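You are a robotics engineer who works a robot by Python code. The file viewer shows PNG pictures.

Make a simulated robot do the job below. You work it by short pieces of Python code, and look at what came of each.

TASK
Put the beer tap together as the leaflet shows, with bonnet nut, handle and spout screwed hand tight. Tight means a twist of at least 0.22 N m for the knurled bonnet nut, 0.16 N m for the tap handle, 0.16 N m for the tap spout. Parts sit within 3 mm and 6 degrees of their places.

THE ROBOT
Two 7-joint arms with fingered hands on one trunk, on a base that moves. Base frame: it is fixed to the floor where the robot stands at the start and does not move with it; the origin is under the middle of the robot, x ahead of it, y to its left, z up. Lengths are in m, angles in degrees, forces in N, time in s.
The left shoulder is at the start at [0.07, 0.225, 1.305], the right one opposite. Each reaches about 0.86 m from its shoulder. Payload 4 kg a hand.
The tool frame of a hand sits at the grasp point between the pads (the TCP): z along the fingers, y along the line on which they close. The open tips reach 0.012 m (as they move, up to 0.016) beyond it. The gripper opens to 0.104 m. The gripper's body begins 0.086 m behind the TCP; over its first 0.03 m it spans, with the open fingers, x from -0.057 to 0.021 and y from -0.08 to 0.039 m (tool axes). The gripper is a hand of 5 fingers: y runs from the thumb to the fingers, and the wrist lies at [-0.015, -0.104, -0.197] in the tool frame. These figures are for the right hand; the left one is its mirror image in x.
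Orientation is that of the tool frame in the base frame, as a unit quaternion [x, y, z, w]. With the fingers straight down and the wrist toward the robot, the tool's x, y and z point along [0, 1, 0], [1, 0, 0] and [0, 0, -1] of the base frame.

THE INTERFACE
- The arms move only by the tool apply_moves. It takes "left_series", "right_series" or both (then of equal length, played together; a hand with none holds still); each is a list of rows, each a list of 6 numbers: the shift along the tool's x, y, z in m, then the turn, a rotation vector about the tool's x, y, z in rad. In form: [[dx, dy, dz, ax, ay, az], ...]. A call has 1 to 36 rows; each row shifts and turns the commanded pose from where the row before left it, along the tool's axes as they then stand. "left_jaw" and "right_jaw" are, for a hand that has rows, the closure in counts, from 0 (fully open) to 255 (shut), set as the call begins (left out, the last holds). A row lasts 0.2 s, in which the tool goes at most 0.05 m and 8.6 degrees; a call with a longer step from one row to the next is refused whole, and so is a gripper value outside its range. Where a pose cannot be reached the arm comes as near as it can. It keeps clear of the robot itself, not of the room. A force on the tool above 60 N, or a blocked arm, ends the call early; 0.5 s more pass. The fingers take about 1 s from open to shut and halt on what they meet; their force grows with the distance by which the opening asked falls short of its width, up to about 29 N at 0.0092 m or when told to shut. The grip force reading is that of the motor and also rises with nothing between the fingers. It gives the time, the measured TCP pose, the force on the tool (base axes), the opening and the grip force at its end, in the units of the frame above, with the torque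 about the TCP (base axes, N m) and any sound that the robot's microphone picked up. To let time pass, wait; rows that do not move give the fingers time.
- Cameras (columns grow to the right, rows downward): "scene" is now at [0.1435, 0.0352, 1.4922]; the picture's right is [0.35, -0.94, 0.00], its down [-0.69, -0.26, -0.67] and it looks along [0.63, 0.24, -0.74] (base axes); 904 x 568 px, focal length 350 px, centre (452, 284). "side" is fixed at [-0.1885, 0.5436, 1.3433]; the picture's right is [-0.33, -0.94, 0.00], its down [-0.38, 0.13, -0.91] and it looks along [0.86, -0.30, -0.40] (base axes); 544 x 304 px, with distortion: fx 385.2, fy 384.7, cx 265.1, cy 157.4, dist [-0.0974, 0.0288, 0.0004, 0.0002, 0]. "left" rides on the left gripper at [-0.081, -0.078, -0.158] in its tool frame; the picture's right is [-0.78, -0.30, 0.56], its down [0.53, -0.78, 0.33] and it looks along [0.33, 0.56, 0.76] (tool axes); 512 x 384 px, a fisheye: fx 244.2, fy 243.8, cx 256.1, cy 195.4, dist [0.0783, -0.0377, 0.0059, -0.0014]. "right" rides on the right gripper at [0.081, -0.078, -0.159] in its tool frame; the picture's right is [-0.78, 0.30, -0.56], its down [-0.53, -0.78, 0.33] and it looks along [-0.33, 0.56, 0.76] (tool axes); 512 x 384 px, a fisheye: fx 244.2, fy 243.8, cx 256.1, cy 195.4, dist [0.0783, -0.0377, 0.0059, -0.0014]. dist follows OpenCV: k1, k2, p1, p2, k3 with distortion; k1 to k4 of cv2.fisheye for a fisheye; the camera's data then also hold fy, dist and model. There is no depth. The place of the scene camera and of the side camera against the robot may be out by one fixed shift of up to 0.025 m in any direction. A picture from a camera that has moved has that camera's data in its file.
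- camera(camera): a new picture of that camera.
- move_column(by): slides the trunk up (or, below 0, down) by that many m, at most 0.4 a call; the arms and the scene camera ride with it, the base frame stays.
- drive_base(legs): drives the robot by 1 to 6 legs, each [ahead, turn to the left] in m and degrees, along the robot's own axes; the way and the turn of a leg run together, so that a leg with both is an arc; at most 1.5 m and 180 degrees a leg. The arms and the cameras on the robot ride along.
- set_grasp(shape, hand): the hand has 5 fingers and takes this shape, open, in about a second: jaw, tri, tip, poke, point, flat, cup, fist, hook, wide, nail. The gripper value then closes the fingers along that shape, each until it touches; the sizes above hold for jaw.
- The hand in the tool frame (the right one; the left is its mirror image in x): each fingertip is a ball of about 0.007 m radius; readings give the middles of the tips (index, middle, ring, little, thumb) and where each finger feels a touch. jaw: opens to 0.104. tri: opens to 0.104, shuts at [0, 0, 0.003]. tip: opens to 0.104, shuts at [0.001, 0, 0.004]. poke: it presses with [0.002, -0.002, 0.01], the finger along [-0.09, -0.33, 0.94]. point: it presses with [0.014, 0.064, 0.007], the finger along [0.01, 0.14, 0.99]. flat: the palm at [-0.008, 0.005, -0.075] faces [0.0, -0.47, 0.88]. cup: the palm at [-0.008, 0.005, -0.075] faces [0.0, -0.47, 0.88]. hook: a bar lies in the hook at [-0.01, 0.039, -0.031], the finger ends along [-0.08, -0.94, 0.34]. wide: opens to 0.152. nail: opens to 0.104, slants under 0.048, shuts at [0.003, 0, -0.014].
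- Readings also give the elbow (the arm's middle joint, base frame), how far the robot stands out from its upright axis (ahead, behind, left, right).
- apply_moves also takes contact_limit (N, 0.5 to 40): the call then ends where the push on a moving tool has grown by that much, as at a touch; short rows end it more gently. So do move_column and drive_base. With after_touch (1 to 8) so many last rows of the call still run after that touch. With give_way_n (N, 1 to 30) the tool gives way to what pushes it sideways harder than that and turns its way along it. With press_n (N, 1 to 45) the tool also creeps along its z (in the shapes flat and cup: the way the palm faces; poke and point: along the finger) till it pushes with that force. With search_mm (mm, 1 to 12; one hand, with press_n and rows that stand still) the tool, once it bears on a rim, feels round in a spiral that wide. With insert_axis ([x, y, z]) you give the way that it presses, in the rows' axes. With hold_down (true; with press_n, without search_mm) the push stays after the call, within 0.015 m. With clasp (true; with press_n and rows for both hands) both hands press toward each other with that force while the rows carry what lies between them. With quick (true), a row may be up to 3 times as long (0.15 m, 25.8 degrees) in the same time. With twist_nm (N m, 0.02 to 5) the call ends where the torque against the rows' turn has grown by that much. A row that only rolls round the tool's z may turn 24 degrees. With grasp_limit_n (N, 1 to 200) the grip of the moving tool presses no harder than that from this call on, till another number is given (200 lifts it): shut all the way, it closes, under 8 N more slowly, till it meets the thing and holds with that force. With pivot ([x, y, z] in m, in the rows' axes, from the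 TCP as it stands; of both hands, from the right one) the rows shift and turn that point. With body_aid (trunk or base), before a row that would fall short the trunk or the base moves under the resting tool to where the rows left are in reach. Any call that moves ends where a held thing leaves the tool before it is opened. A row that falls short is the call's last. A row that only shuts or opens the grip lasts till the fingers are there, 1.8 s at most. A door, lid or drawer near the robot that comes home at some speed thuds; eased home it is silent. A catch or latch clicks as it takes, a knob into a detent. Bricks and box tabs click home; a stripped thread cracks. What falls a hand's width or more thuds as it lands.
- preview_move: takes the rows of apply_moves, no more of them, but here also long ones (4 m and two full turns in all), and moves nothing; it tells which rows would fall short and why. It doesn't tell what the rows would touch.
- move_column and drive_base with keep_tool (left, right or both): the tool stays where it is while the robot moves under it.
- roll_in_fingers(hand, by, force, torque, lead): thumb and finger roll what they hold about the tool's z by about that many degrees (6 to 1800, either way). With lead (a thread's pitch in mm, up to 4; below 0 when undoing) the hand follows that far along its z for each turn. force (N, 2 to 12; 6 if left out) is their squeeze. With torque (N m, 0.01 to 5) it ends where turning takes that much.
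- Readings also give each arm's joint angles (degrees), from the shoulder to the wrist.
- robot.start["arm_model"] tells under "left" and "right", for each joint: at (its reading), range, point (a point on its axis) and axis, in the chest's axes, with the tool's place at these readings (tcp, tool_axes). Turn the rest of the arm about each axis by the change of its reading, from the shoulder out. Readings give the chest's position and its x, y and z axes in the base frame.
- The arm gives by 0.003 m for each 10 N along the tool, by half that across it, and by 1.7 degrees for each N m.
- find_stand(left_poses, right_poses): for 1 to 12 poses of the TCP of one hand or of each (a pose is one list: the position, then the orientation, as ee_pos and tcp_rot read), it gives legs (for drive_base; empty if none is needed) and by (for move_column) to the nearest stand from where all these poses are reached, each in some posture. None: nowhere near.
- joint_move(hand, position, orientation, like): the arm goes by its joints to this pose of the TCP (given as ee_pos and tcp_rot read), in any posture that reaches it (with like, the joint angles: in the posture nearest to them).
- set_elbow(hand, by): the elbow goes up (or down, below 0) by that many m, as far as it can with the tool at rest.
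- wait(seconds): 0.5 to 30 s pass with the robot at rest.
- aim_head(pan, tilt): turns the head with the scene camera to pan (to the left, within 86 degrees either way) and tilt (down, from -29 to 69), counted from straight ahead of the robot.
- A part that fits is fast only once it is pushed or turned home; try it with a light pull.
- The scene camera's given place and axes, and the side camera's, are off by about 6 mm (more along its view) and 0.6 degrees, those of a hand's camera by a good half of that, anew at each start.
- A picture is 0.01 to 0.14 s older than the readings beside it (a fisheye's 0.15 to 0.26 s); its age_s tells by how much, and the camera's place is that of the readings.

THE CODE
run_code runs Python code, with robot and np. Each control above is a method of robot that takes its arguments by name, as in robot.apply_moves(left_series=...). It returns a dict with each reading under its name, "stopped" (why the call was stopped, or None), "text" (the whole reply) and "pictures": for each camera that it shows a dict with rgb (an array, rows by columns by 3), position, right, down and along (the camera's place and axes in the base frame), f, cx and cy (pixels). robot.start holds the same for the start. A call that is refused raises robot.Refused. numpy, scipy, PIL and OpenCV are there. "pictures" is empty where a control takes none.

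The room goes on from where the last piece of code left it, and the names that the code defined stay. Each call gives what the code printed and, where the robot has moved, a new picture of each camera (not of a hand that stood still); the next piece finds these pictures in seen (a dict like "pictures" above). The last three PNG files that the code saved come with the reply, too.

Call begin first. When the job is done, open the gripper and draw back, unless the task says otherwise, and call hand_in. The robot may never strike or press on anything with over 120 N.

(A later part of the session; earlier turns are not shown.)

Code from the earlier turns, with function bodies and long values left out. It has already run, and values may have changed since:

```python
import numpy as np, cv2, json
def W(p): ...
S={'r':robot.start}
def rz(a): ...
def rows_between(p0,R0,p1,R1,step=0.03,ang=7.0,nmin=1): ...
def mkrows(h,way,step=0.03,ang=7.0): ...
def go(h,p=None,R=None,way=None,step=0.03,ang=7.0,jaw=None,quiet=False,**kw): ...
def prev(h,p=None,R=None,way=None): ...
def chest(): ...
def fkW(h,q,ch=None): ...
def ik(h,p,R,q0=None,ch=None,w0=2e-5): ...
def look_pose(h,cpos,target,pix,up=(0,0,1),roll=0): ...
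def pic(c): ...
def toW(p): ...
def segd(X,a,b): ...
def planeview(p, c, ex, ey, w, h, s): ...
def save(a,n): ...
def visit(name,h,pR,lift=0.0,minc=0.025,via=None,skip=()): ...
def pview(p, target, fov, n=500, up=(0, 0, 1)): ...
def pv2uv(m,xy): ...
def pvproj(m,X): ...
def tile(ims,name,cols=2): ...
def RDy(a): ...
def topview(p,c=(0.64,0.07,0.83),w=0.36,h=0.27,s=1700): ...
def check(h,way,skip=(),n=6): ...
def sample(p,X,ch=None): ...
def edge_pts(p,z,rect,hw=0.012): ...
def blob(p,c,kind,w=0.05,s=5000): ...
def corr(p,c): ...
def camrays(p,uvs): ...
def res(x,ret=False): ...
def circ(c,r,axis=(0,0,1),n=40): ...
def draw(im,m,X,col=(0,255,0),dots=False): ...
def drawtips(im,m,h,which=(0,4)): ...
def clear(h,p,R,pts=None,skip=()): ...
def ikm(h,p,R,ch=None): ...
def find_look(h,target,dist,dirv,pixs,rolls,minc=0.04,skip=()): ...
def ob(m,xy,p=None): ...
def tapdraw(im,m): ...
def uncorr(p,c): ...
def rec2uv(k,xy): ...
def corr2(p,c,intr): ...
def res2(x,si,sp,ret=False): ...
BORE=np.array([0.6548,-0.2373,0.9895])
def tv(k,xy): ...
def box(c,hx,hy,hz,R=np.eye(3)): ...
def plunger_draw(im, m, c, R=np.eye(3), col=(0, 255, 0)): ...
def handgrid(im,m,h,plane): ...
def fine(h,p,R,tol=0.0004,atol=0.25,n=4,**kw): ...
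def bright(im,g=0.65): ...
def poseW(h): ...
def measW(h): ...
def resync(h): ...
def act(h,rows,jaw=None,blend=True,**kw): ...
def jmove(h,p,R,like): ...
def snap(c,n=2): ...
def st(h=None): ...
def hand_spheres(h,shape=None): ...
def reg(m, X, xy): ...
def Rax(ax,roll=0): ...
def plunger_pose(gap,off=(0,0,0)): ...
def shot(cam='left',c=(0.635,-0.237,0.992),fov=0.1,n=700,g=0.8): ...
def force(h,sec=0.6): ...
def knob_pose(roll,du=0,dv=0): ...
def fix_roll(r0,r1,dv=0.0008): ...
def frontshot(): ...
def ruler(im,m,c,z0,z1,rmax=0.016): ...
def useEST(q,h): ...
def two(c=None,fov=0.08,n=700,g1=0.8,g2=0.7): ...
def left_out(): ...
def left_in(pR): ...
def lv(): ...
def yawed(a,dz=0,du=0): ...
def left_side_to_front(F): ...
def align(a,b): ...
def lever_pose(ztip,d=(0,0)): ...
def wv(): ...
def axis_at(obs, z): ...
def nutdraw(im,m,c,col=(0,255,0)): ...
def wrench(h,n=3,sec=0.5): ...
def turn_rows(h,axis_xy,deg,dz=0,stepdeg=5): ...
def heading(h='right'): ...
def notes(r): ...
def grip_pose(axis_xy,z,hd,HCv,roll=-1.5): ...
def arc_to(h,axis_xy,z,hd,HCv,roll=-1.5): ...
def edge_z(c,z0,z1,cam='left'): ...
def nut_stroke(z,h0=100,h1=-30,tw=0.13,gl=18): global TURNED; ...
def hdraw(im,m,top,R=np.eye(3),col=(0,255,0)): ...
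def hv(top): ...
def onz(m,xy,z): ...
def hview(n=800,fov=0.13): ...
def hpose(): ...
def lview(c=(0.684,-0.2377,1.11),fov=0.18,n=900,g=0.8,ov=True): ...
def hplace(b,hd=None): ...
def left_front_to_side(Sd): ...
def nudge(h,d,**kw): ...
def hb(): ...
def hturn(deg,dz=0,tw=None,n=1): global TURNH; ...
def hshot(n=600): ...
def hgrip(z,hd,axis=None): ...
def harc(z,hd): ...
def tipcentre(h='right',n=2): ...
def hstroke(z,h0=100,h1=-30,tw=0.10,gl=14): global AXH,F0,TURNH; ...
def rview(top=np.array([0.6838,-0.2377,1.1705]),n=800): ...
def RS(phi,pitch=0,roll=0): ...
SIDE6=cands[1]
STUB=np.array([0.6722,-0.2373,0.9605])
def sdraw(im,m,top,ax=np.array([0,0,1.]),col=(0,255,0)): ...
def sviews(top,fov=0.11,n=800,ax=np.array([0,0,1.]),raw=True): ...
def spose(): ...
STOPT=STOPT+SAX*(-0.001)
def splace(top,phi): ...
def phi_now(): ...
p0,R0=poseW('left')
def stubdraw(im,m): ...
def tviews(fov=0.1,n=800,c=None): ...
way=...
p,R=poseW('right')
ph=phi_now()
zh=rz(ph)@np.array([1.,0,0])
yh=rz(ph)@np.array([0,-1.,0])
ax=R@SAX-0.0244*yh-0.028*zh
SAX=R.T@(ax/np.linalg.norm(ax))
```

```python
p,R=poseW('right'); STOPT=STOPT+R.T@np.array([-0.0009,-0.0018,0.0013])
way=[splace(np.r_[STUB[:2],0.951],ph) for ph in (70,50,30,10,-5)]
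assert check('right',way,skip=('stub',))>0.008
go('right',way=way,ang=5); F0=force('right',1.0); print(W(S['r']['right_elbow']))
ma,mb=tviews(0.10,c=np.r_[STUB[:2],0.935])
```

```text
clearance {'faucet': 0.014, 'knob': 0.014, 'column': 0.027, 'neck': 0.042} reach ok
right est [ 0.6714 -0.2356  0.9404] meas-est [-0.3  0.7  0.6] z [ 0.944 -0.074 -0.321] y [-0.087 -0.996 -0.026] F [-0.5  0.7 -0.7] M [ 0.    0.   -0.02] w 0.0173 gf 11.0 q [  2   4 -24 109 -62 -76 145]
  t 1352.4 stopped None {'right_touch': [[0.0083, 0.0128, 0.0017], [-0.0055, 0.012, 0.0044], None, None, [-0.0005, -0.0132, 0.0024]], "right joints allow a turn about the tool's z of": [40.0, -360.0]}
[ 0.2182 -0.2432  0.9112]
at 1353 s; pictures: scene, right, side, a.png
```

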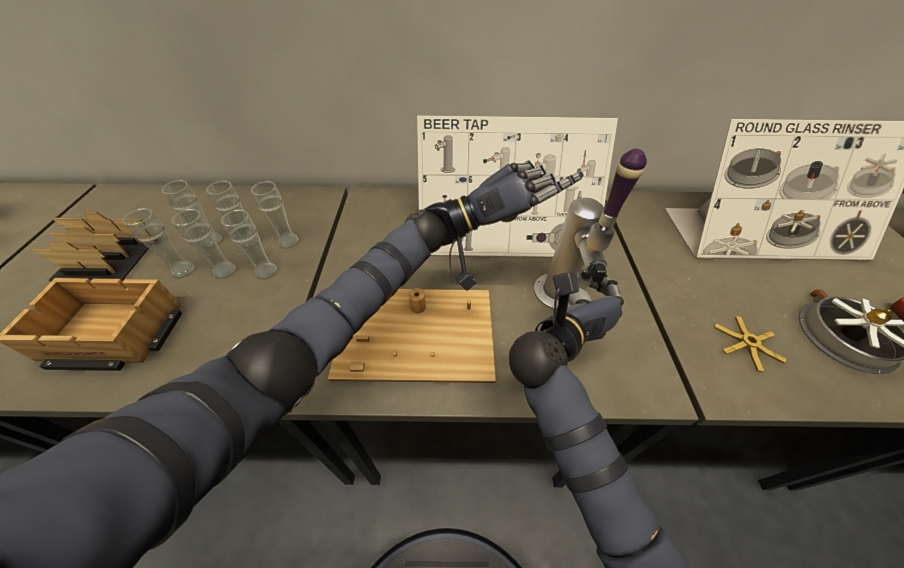

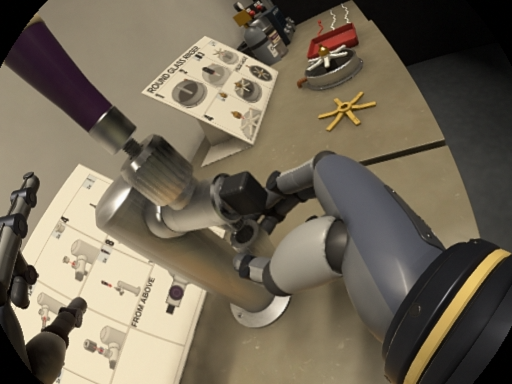

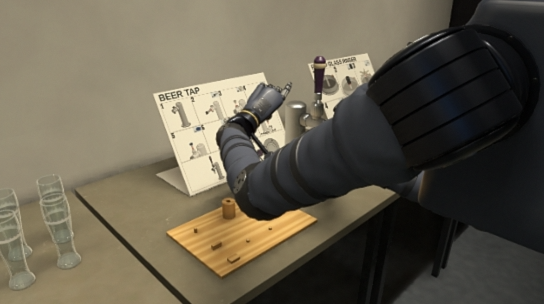

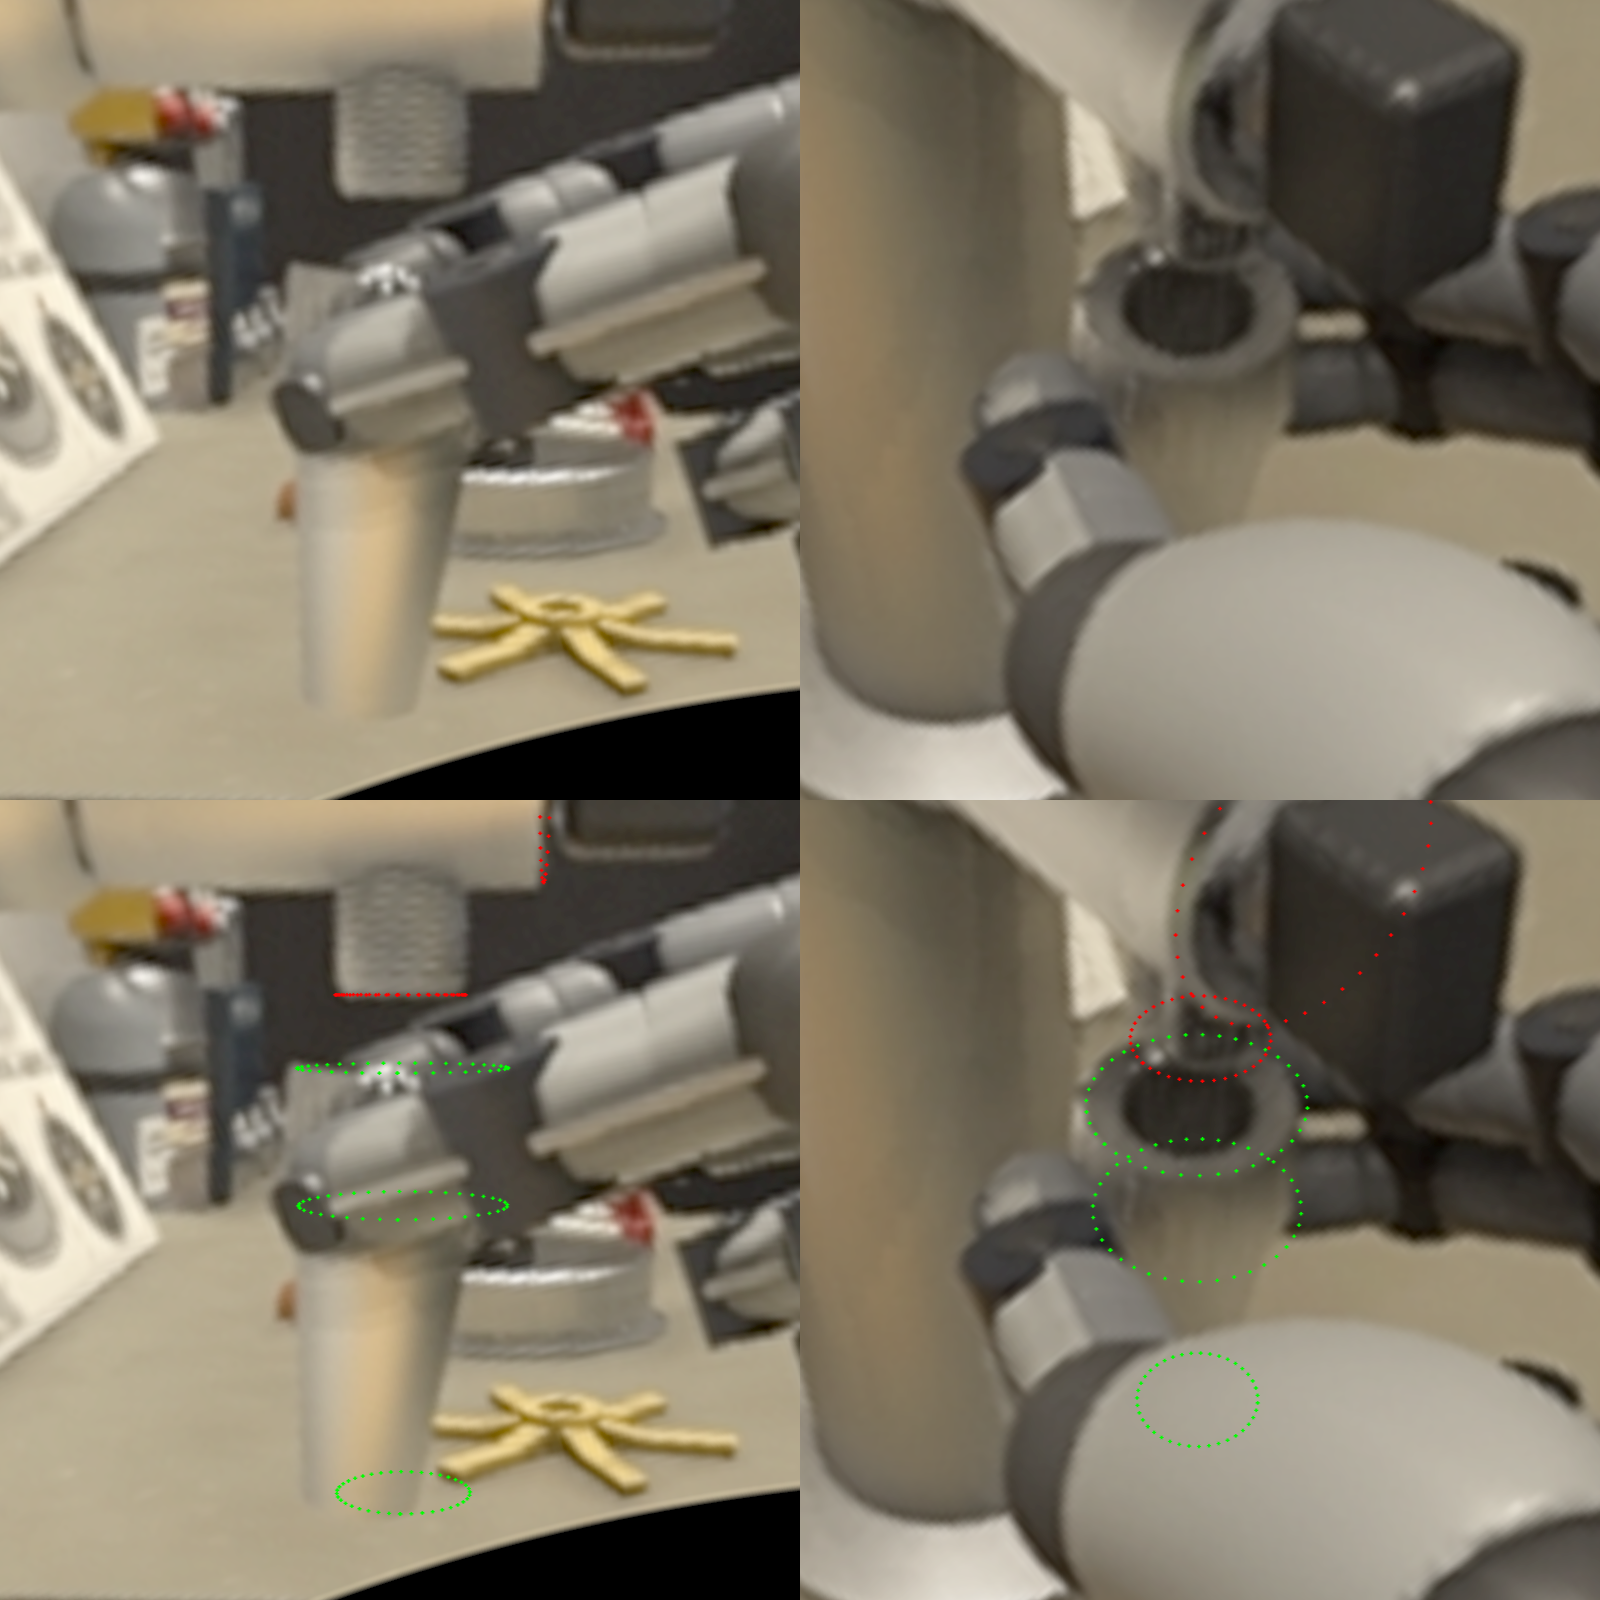

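```python
p,R=poseW('right'); ph=phi_now(); zh=rz(ph)@np.array([1.,0,0])
ax=R@SAX-np.tan(np.radians(5.6))*zh; SAX=R.T@(ax/np.linalg.norm(ax))
STOPT=R.T@(np.r_[STUB[:2]+[0.0004,0.0006],0.951]-p)
go('right',*splace(np.r_[STUB[:2],0.956],-10),step=0.005,ang=3,jaw=255,grasp_limit_n=6,blend=False)
ma,mb=tviews(0.10,c=np.r_[STUB[:2],0.94])
```

```text
right est [ 0.6701 -0.236   0.9456] meas-est [ 0.1  0.5 -1.5] z [ 0.9  -0.15 -0.41] y [-0.175 -0.984 -0.024] F [-0.3  0.  -0.3] M [ 0.005 -0.013  0.02 ] w 0.0189 gf 6.1 q [  7   4 -27 108 -59 -87 141]
  t 1354.4 stopped None {'right_touch': [[0.008, 0.0122, 0.002], [-0.0059, 0.0118, 0.0042], None, None, [0.0, -0.0127, 0.0027]], "right joints allow a turn about the tool's z of": [40.0, -360.0]}
at 1354 s; pictures: scene, right, side, a.png
```

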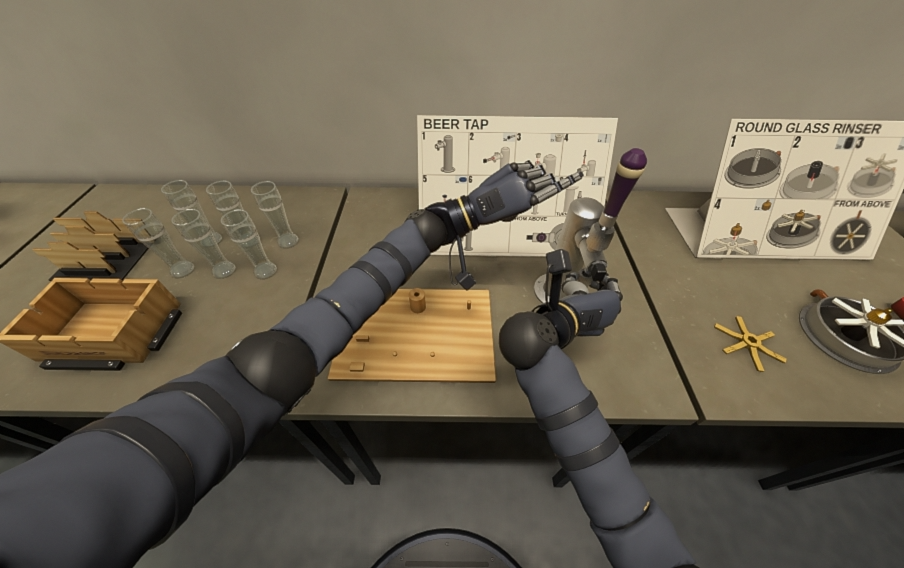

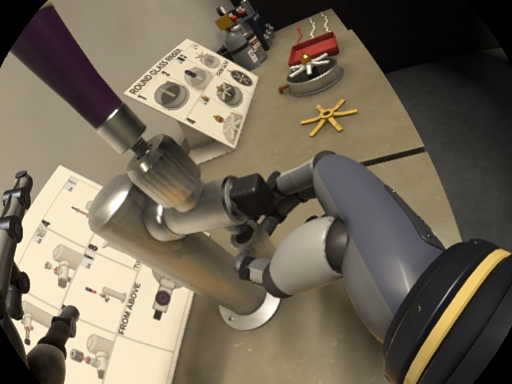

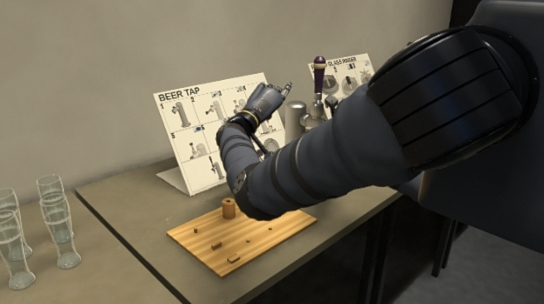

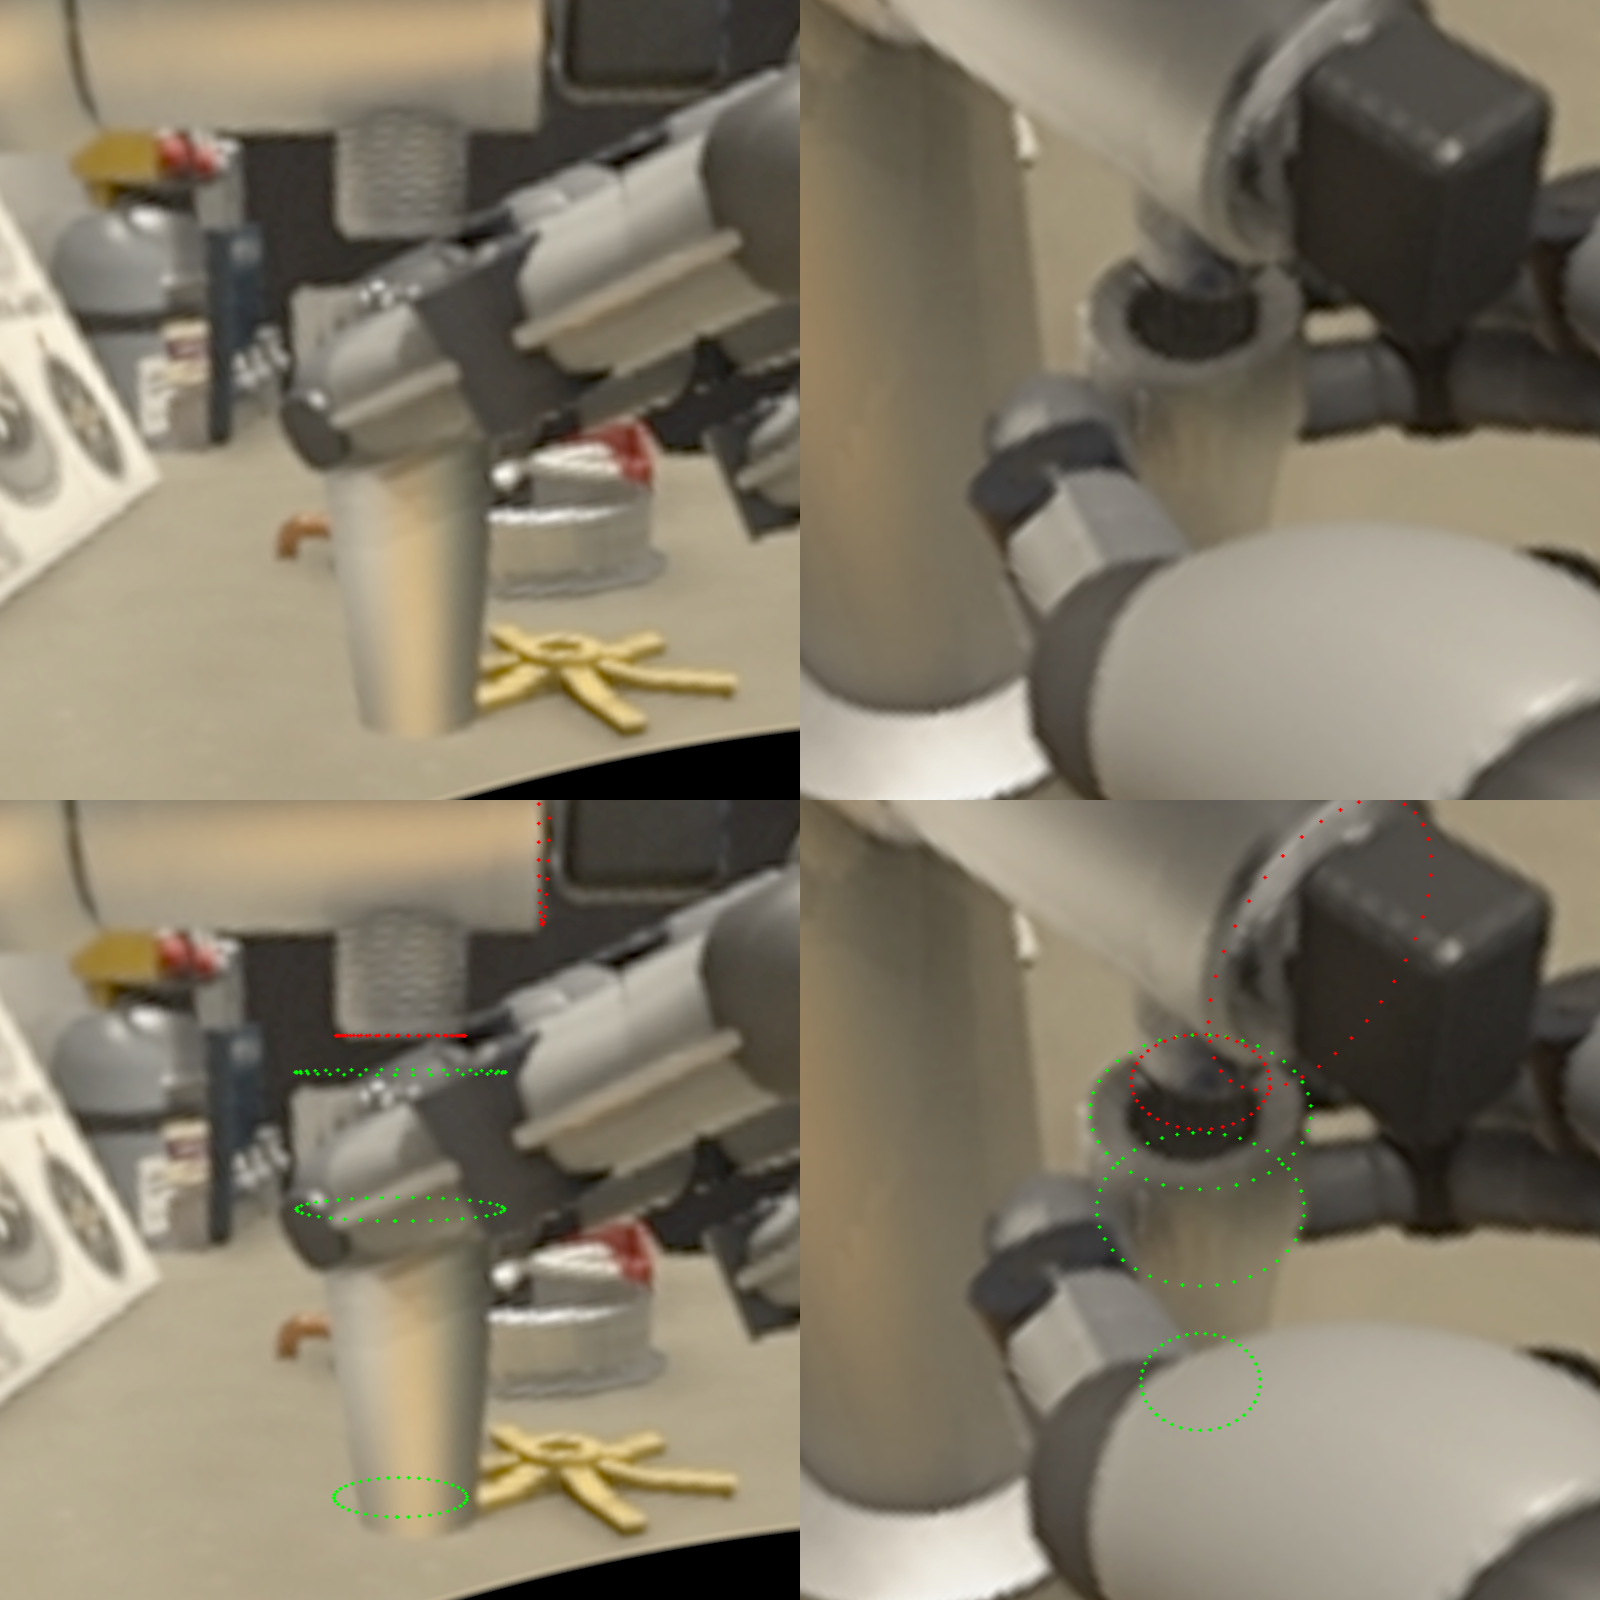

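```python
p,R=poseW('right'); ph=phi_now(); zh=rz(ph)@np.array([1.,0,0])
ax=R@SAX+np.tan(np.radians(2.4))*zh; SAX=R.T@(ax/np.linalg.norm(ax))
STOPT=R.T@(np.r_[STUB[:2]+[0.0003,0.0009],0.9543]-p)
go('right',*splace(np.r_[STUB[:2],0.9585],-10),step=0.003,ang=2,blend=False); F0=force('right',0.8); print(F0)
ma,mb=tviews(0.10,c=np.r_[STUB[:2],0.94])
```

```text
right est [ 0.6702 -0.2369  0.9497] meas-est [ 0.2  0.3 -1.9] z [ 0.916 -0.153 -0.371] y [-0.175 -0.984 -0.024] F [-0.3 -0.5 -0.8] M [ 0.032 -0.026 -0.01 ] w 0.0187 gf 6.0 q [  8   8 -30 108 -58 -89 145]
  t 1355.3 stopped None {'right_touch': [[0.0085, 0.0133, 0.0022], [-0.007, 0.0123, 0.0033], None, None, [0.0005, -0.013, 0.0019]], "right joints allow a turn about the tool's z of": [50.0, -360.0]}
[ 0.0894  0.0024 -0.68  ]
at 1356 s; pictures: scene, right, side, a.png
```

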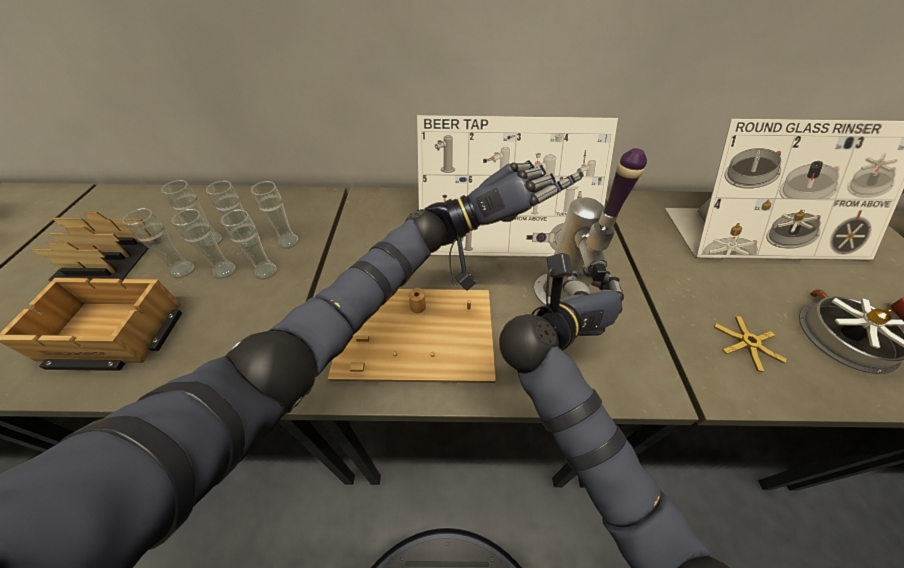

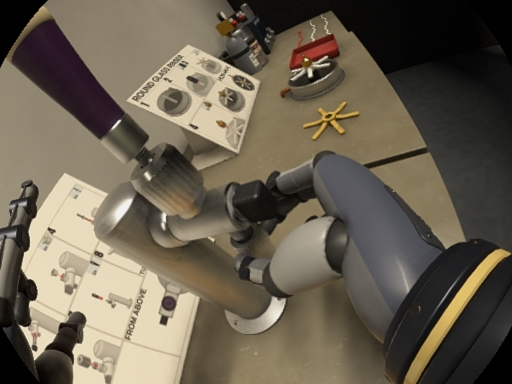

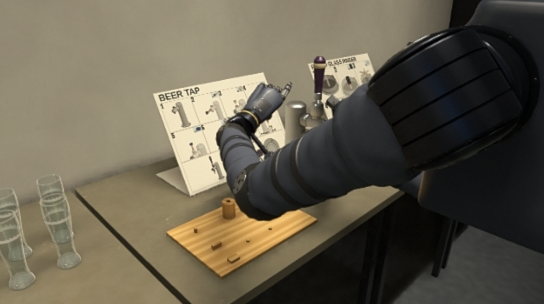

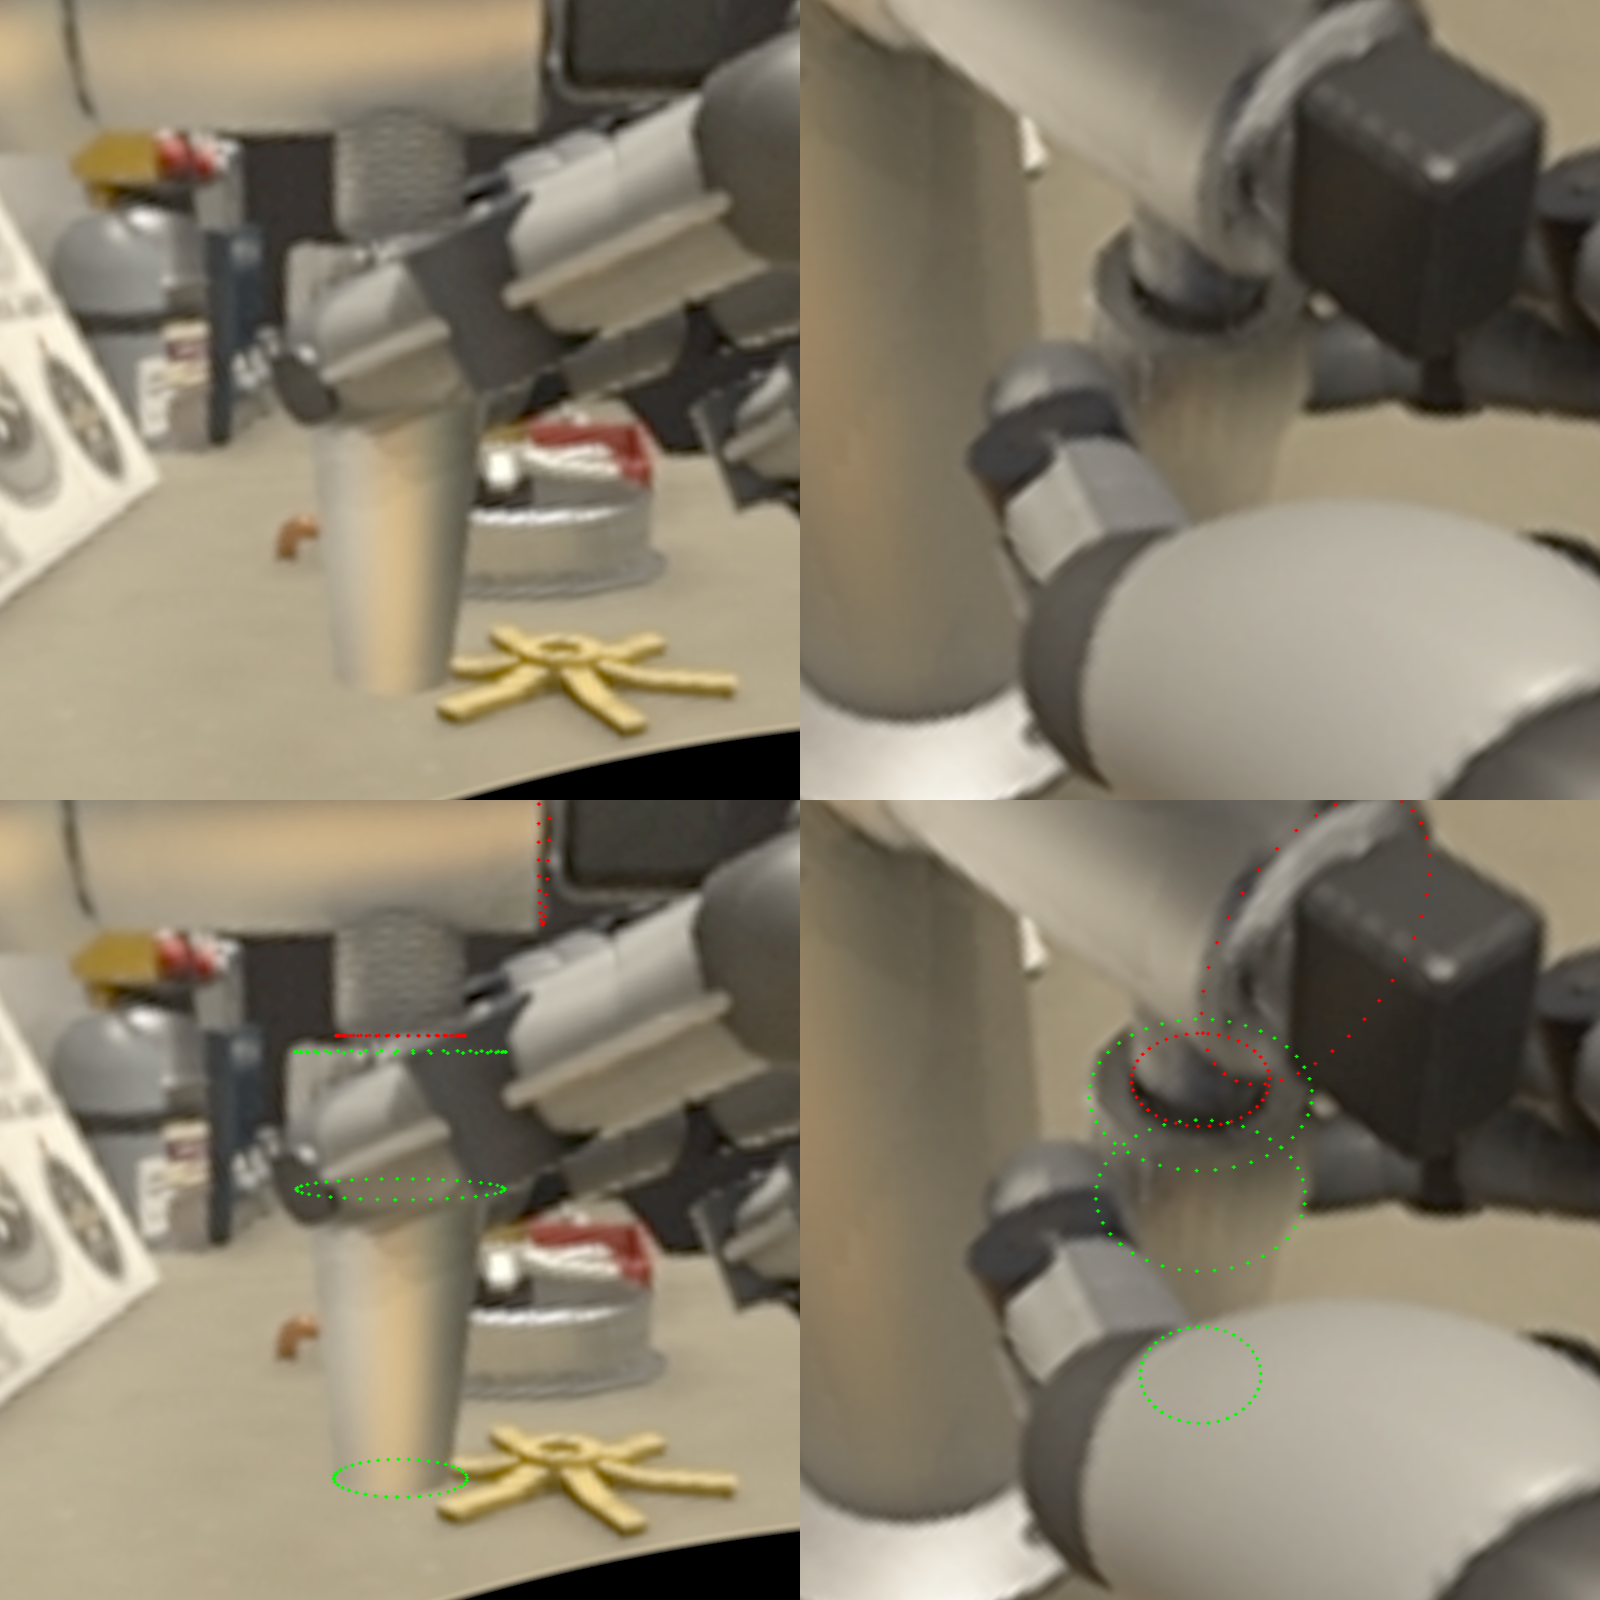

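```python
nudge('right',[-0.0005,0.0003,0.0015])
for i in range(8):
    F=force('right',0.5)-F0; print(i,spose()[0].round(4),F.round(2))
    if F[2]<-1.5: break
    nudge('right',[0,0,0.0012])
ma,mb=tviews(0.10,c=np.r_[STUB[:2],0.95])
```

```text
0 [ 0.6717 -0.237   0.96  ] [-0.1   0.41  0.19]
1 [ 0.6717 -0.237   0.9612] [ 0.09 -0.01  0.04]
2 [ 0.6717 -0.237   0.9624] [ 0.27  0.33 -0.15]
3 [ 0.6717 -0.237   0.9636] [-0.3  -0.24  0.01]
4 [ 0.6717 -0.237   0.9648] [ 0.36  0.18 -0.03]
5 [ 0.6717 -0.237   0.966 ] [ 1.3   0.21 -0.38]
6 [ 0.6717 -0.237   0.9672] [ 1.88  0.28 -0.56]
7 [ 0.6717 -0.237   0.9684] [ 1.27  0.75 -3.03]
at 1364 s; pictures: scene, right, side, a.png
```

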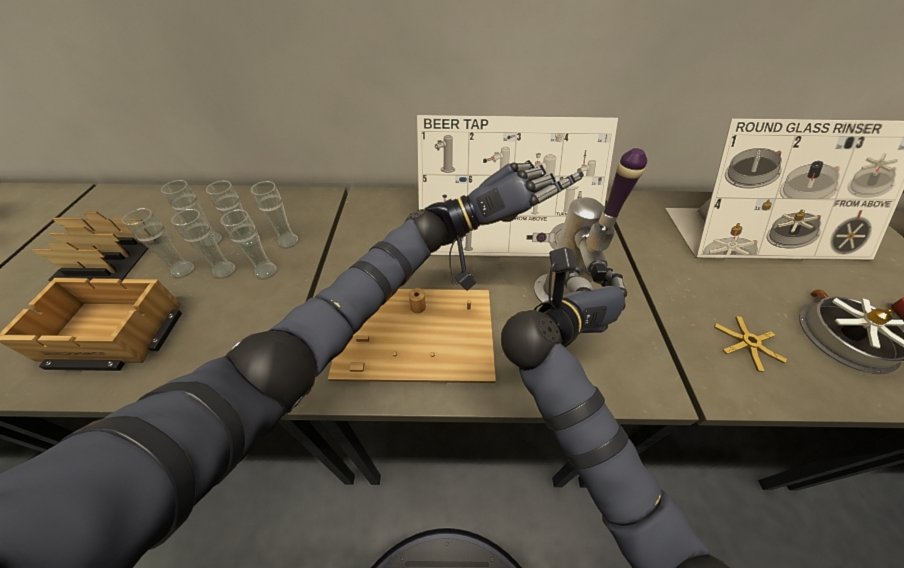

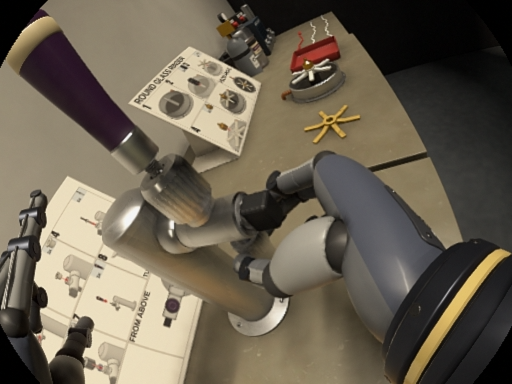

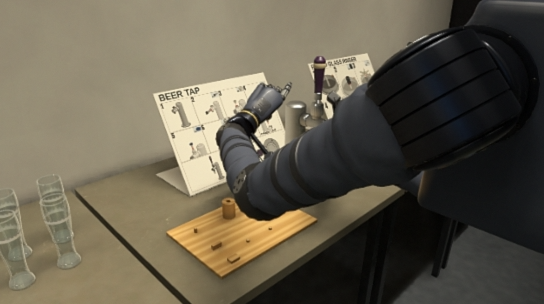

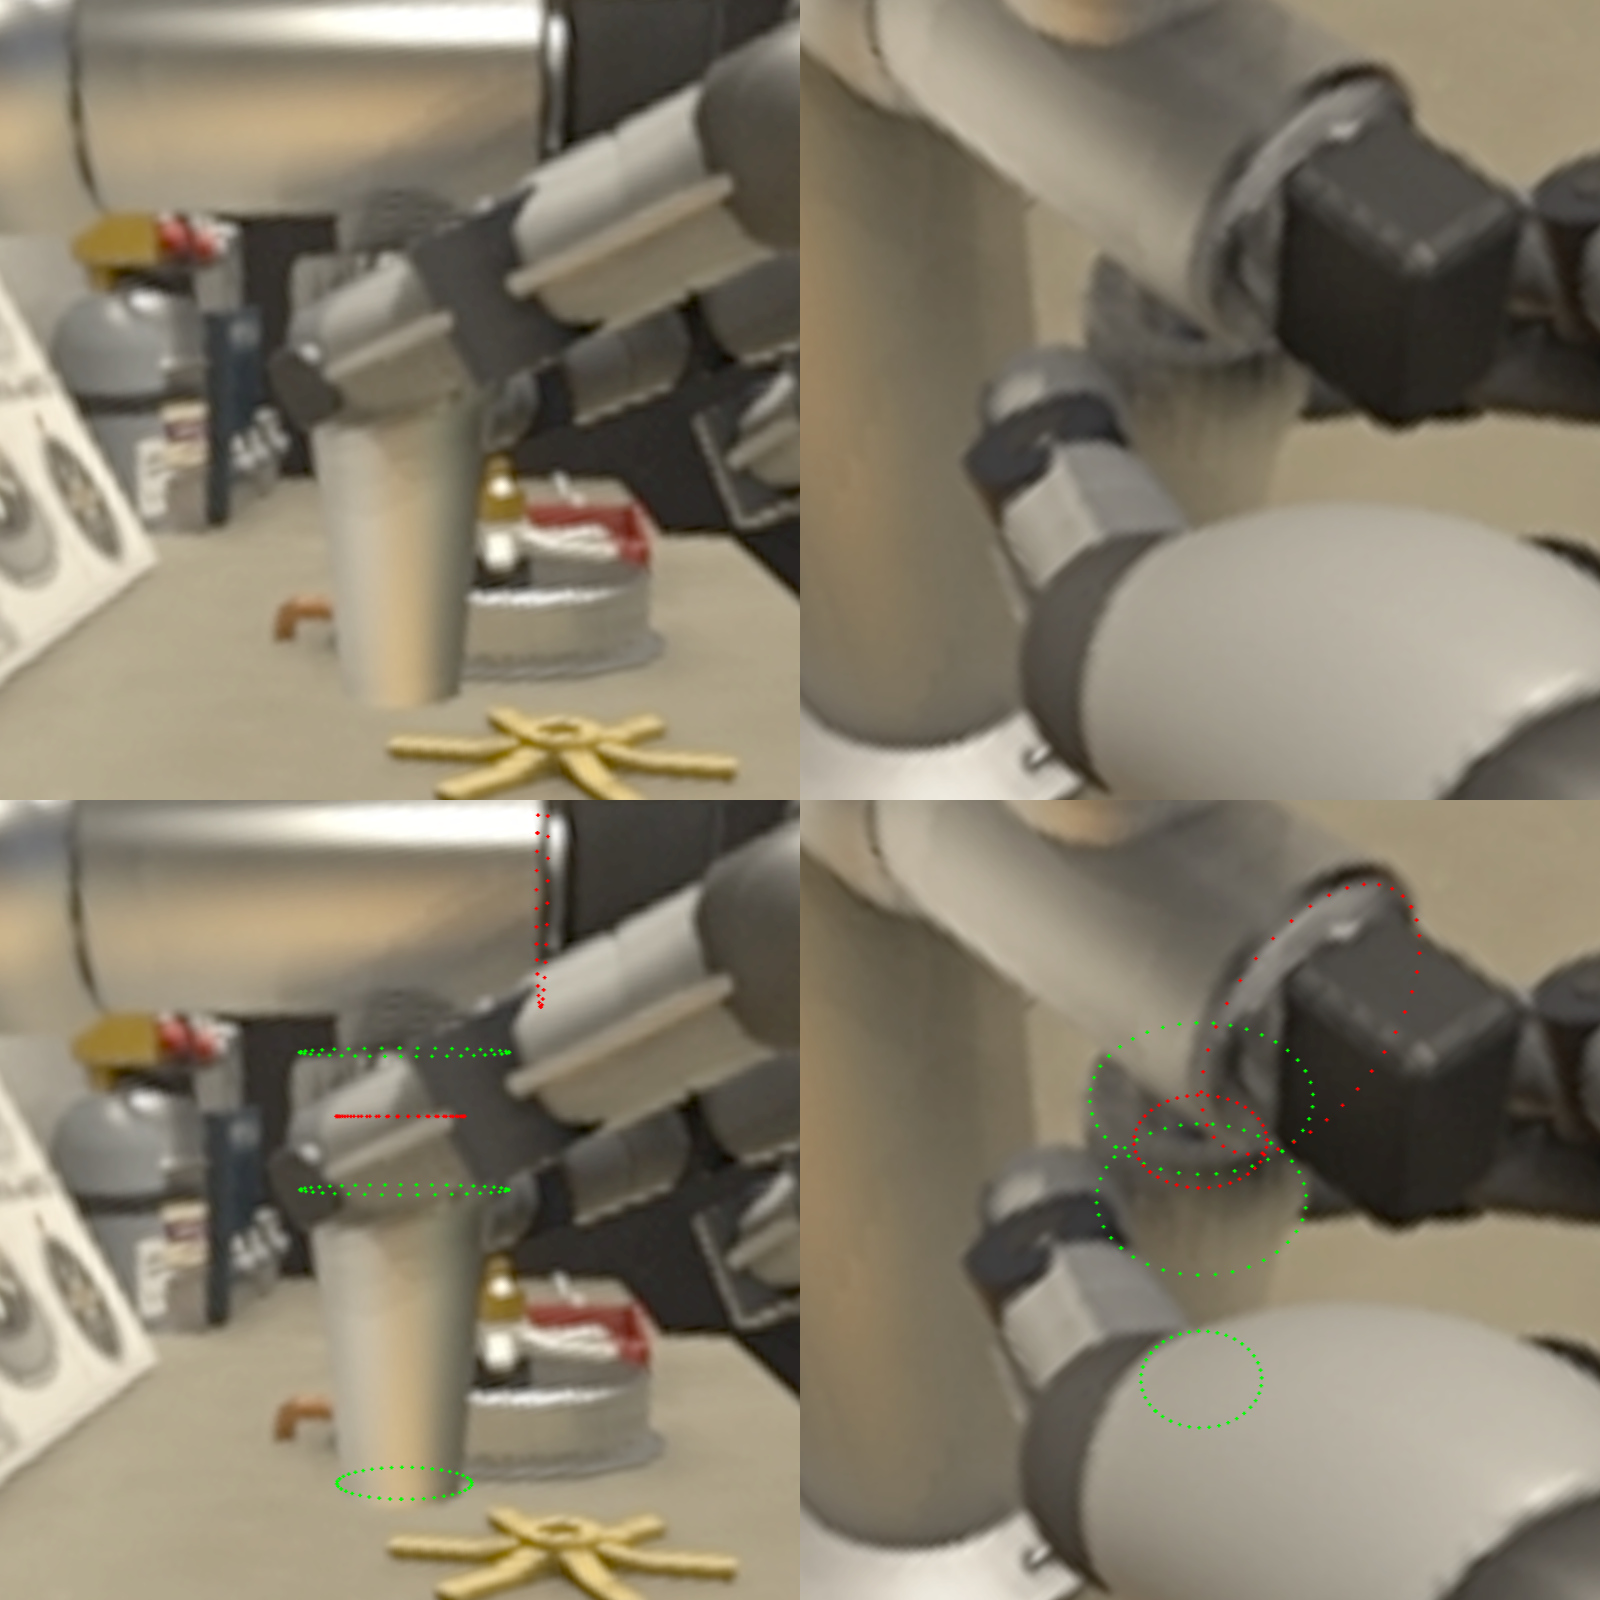

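```python
nudge('right',[0.0004,0.0002,0],jaw=255,grasp_limit_n=9)
AXS=spose()[0][:2].copy(); print(AXS); TURNS=0
def sturn(deg,dz=0,tw=None,n=1,stepdeg=4):
    global TURNS
    a0=phi_now(); kw={'twist_nm':tw} if tw else {}
    r=act('right',turn_rows('right',AXS,deg,dz=dz,stepdeg=stepdeg),blend=False,**kw); Mi=W(r['right_moment']); F,M=wrench('right',n); TURNS+=phi_now()-a0
    print('tot',round(TURNS),'phi',round(phi_now(),1),r['stopped'],'F',(F-F0).round(1),'Mi',Mi[2].round(2),'M',M.round(3),'dev',((measW('right')[0]-poseW('right')[0])*1000).round(1),notes(r))
    return r,F-F0,M
for i in range(5):
    r,F,M=sturn(7,dz=0.00003)
    if abs(M[2])>0.1 or np.linalg.norm(F[:2])>4 or F[2]<-5: break
print(S['r']['right_touch'])
ma,mb=tviews(0.10,c=np.r_[STUB[:2],0.955])
```

```text
[ 0.6721 -0.2368]
tot 7 phi -3.1 None F [ 0.2  0.1 -2.6] Mi 0.0 M [ 0.016  0.059 -0.02 ] dev [ 0.   0.7 -2.2] []
tot 14 phi 3.9 None F [-0.7 -0.4 -2.5] Mi -0.02 M [ 0.031  0.019 -0.05 ] dev [ 0.2  0.9 -2.2] []
tot 21 phi 10.9 None F [ 0.7  0.7 -3.1] Mi 0.01 M [-0.023  0.022 -0.01 ] dev [ 0.3  0.7 -2.1] []
tot 28 phi 17.9 None F [-0.9 -1.  -4.6] Mi -0.03 M [0.018 0.014 0.   ] dev [ 1.3 -1.6 -1. ] []
tot 35 phi 24.9 None F [ 1.  -0.1 -2.6] Mi -0.05 M [ 0.008  0.04  -0.03 ] dev [ 1.2 -1.8 -1.2] []
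[[0.0078, 0.0121, 0.0027], [-0.0062, 0.0119, 0.0037], None, None, [0.0002, -0.0132, 0.0017]]
at 1376 s; pictures: scene, right, side, a.png
```

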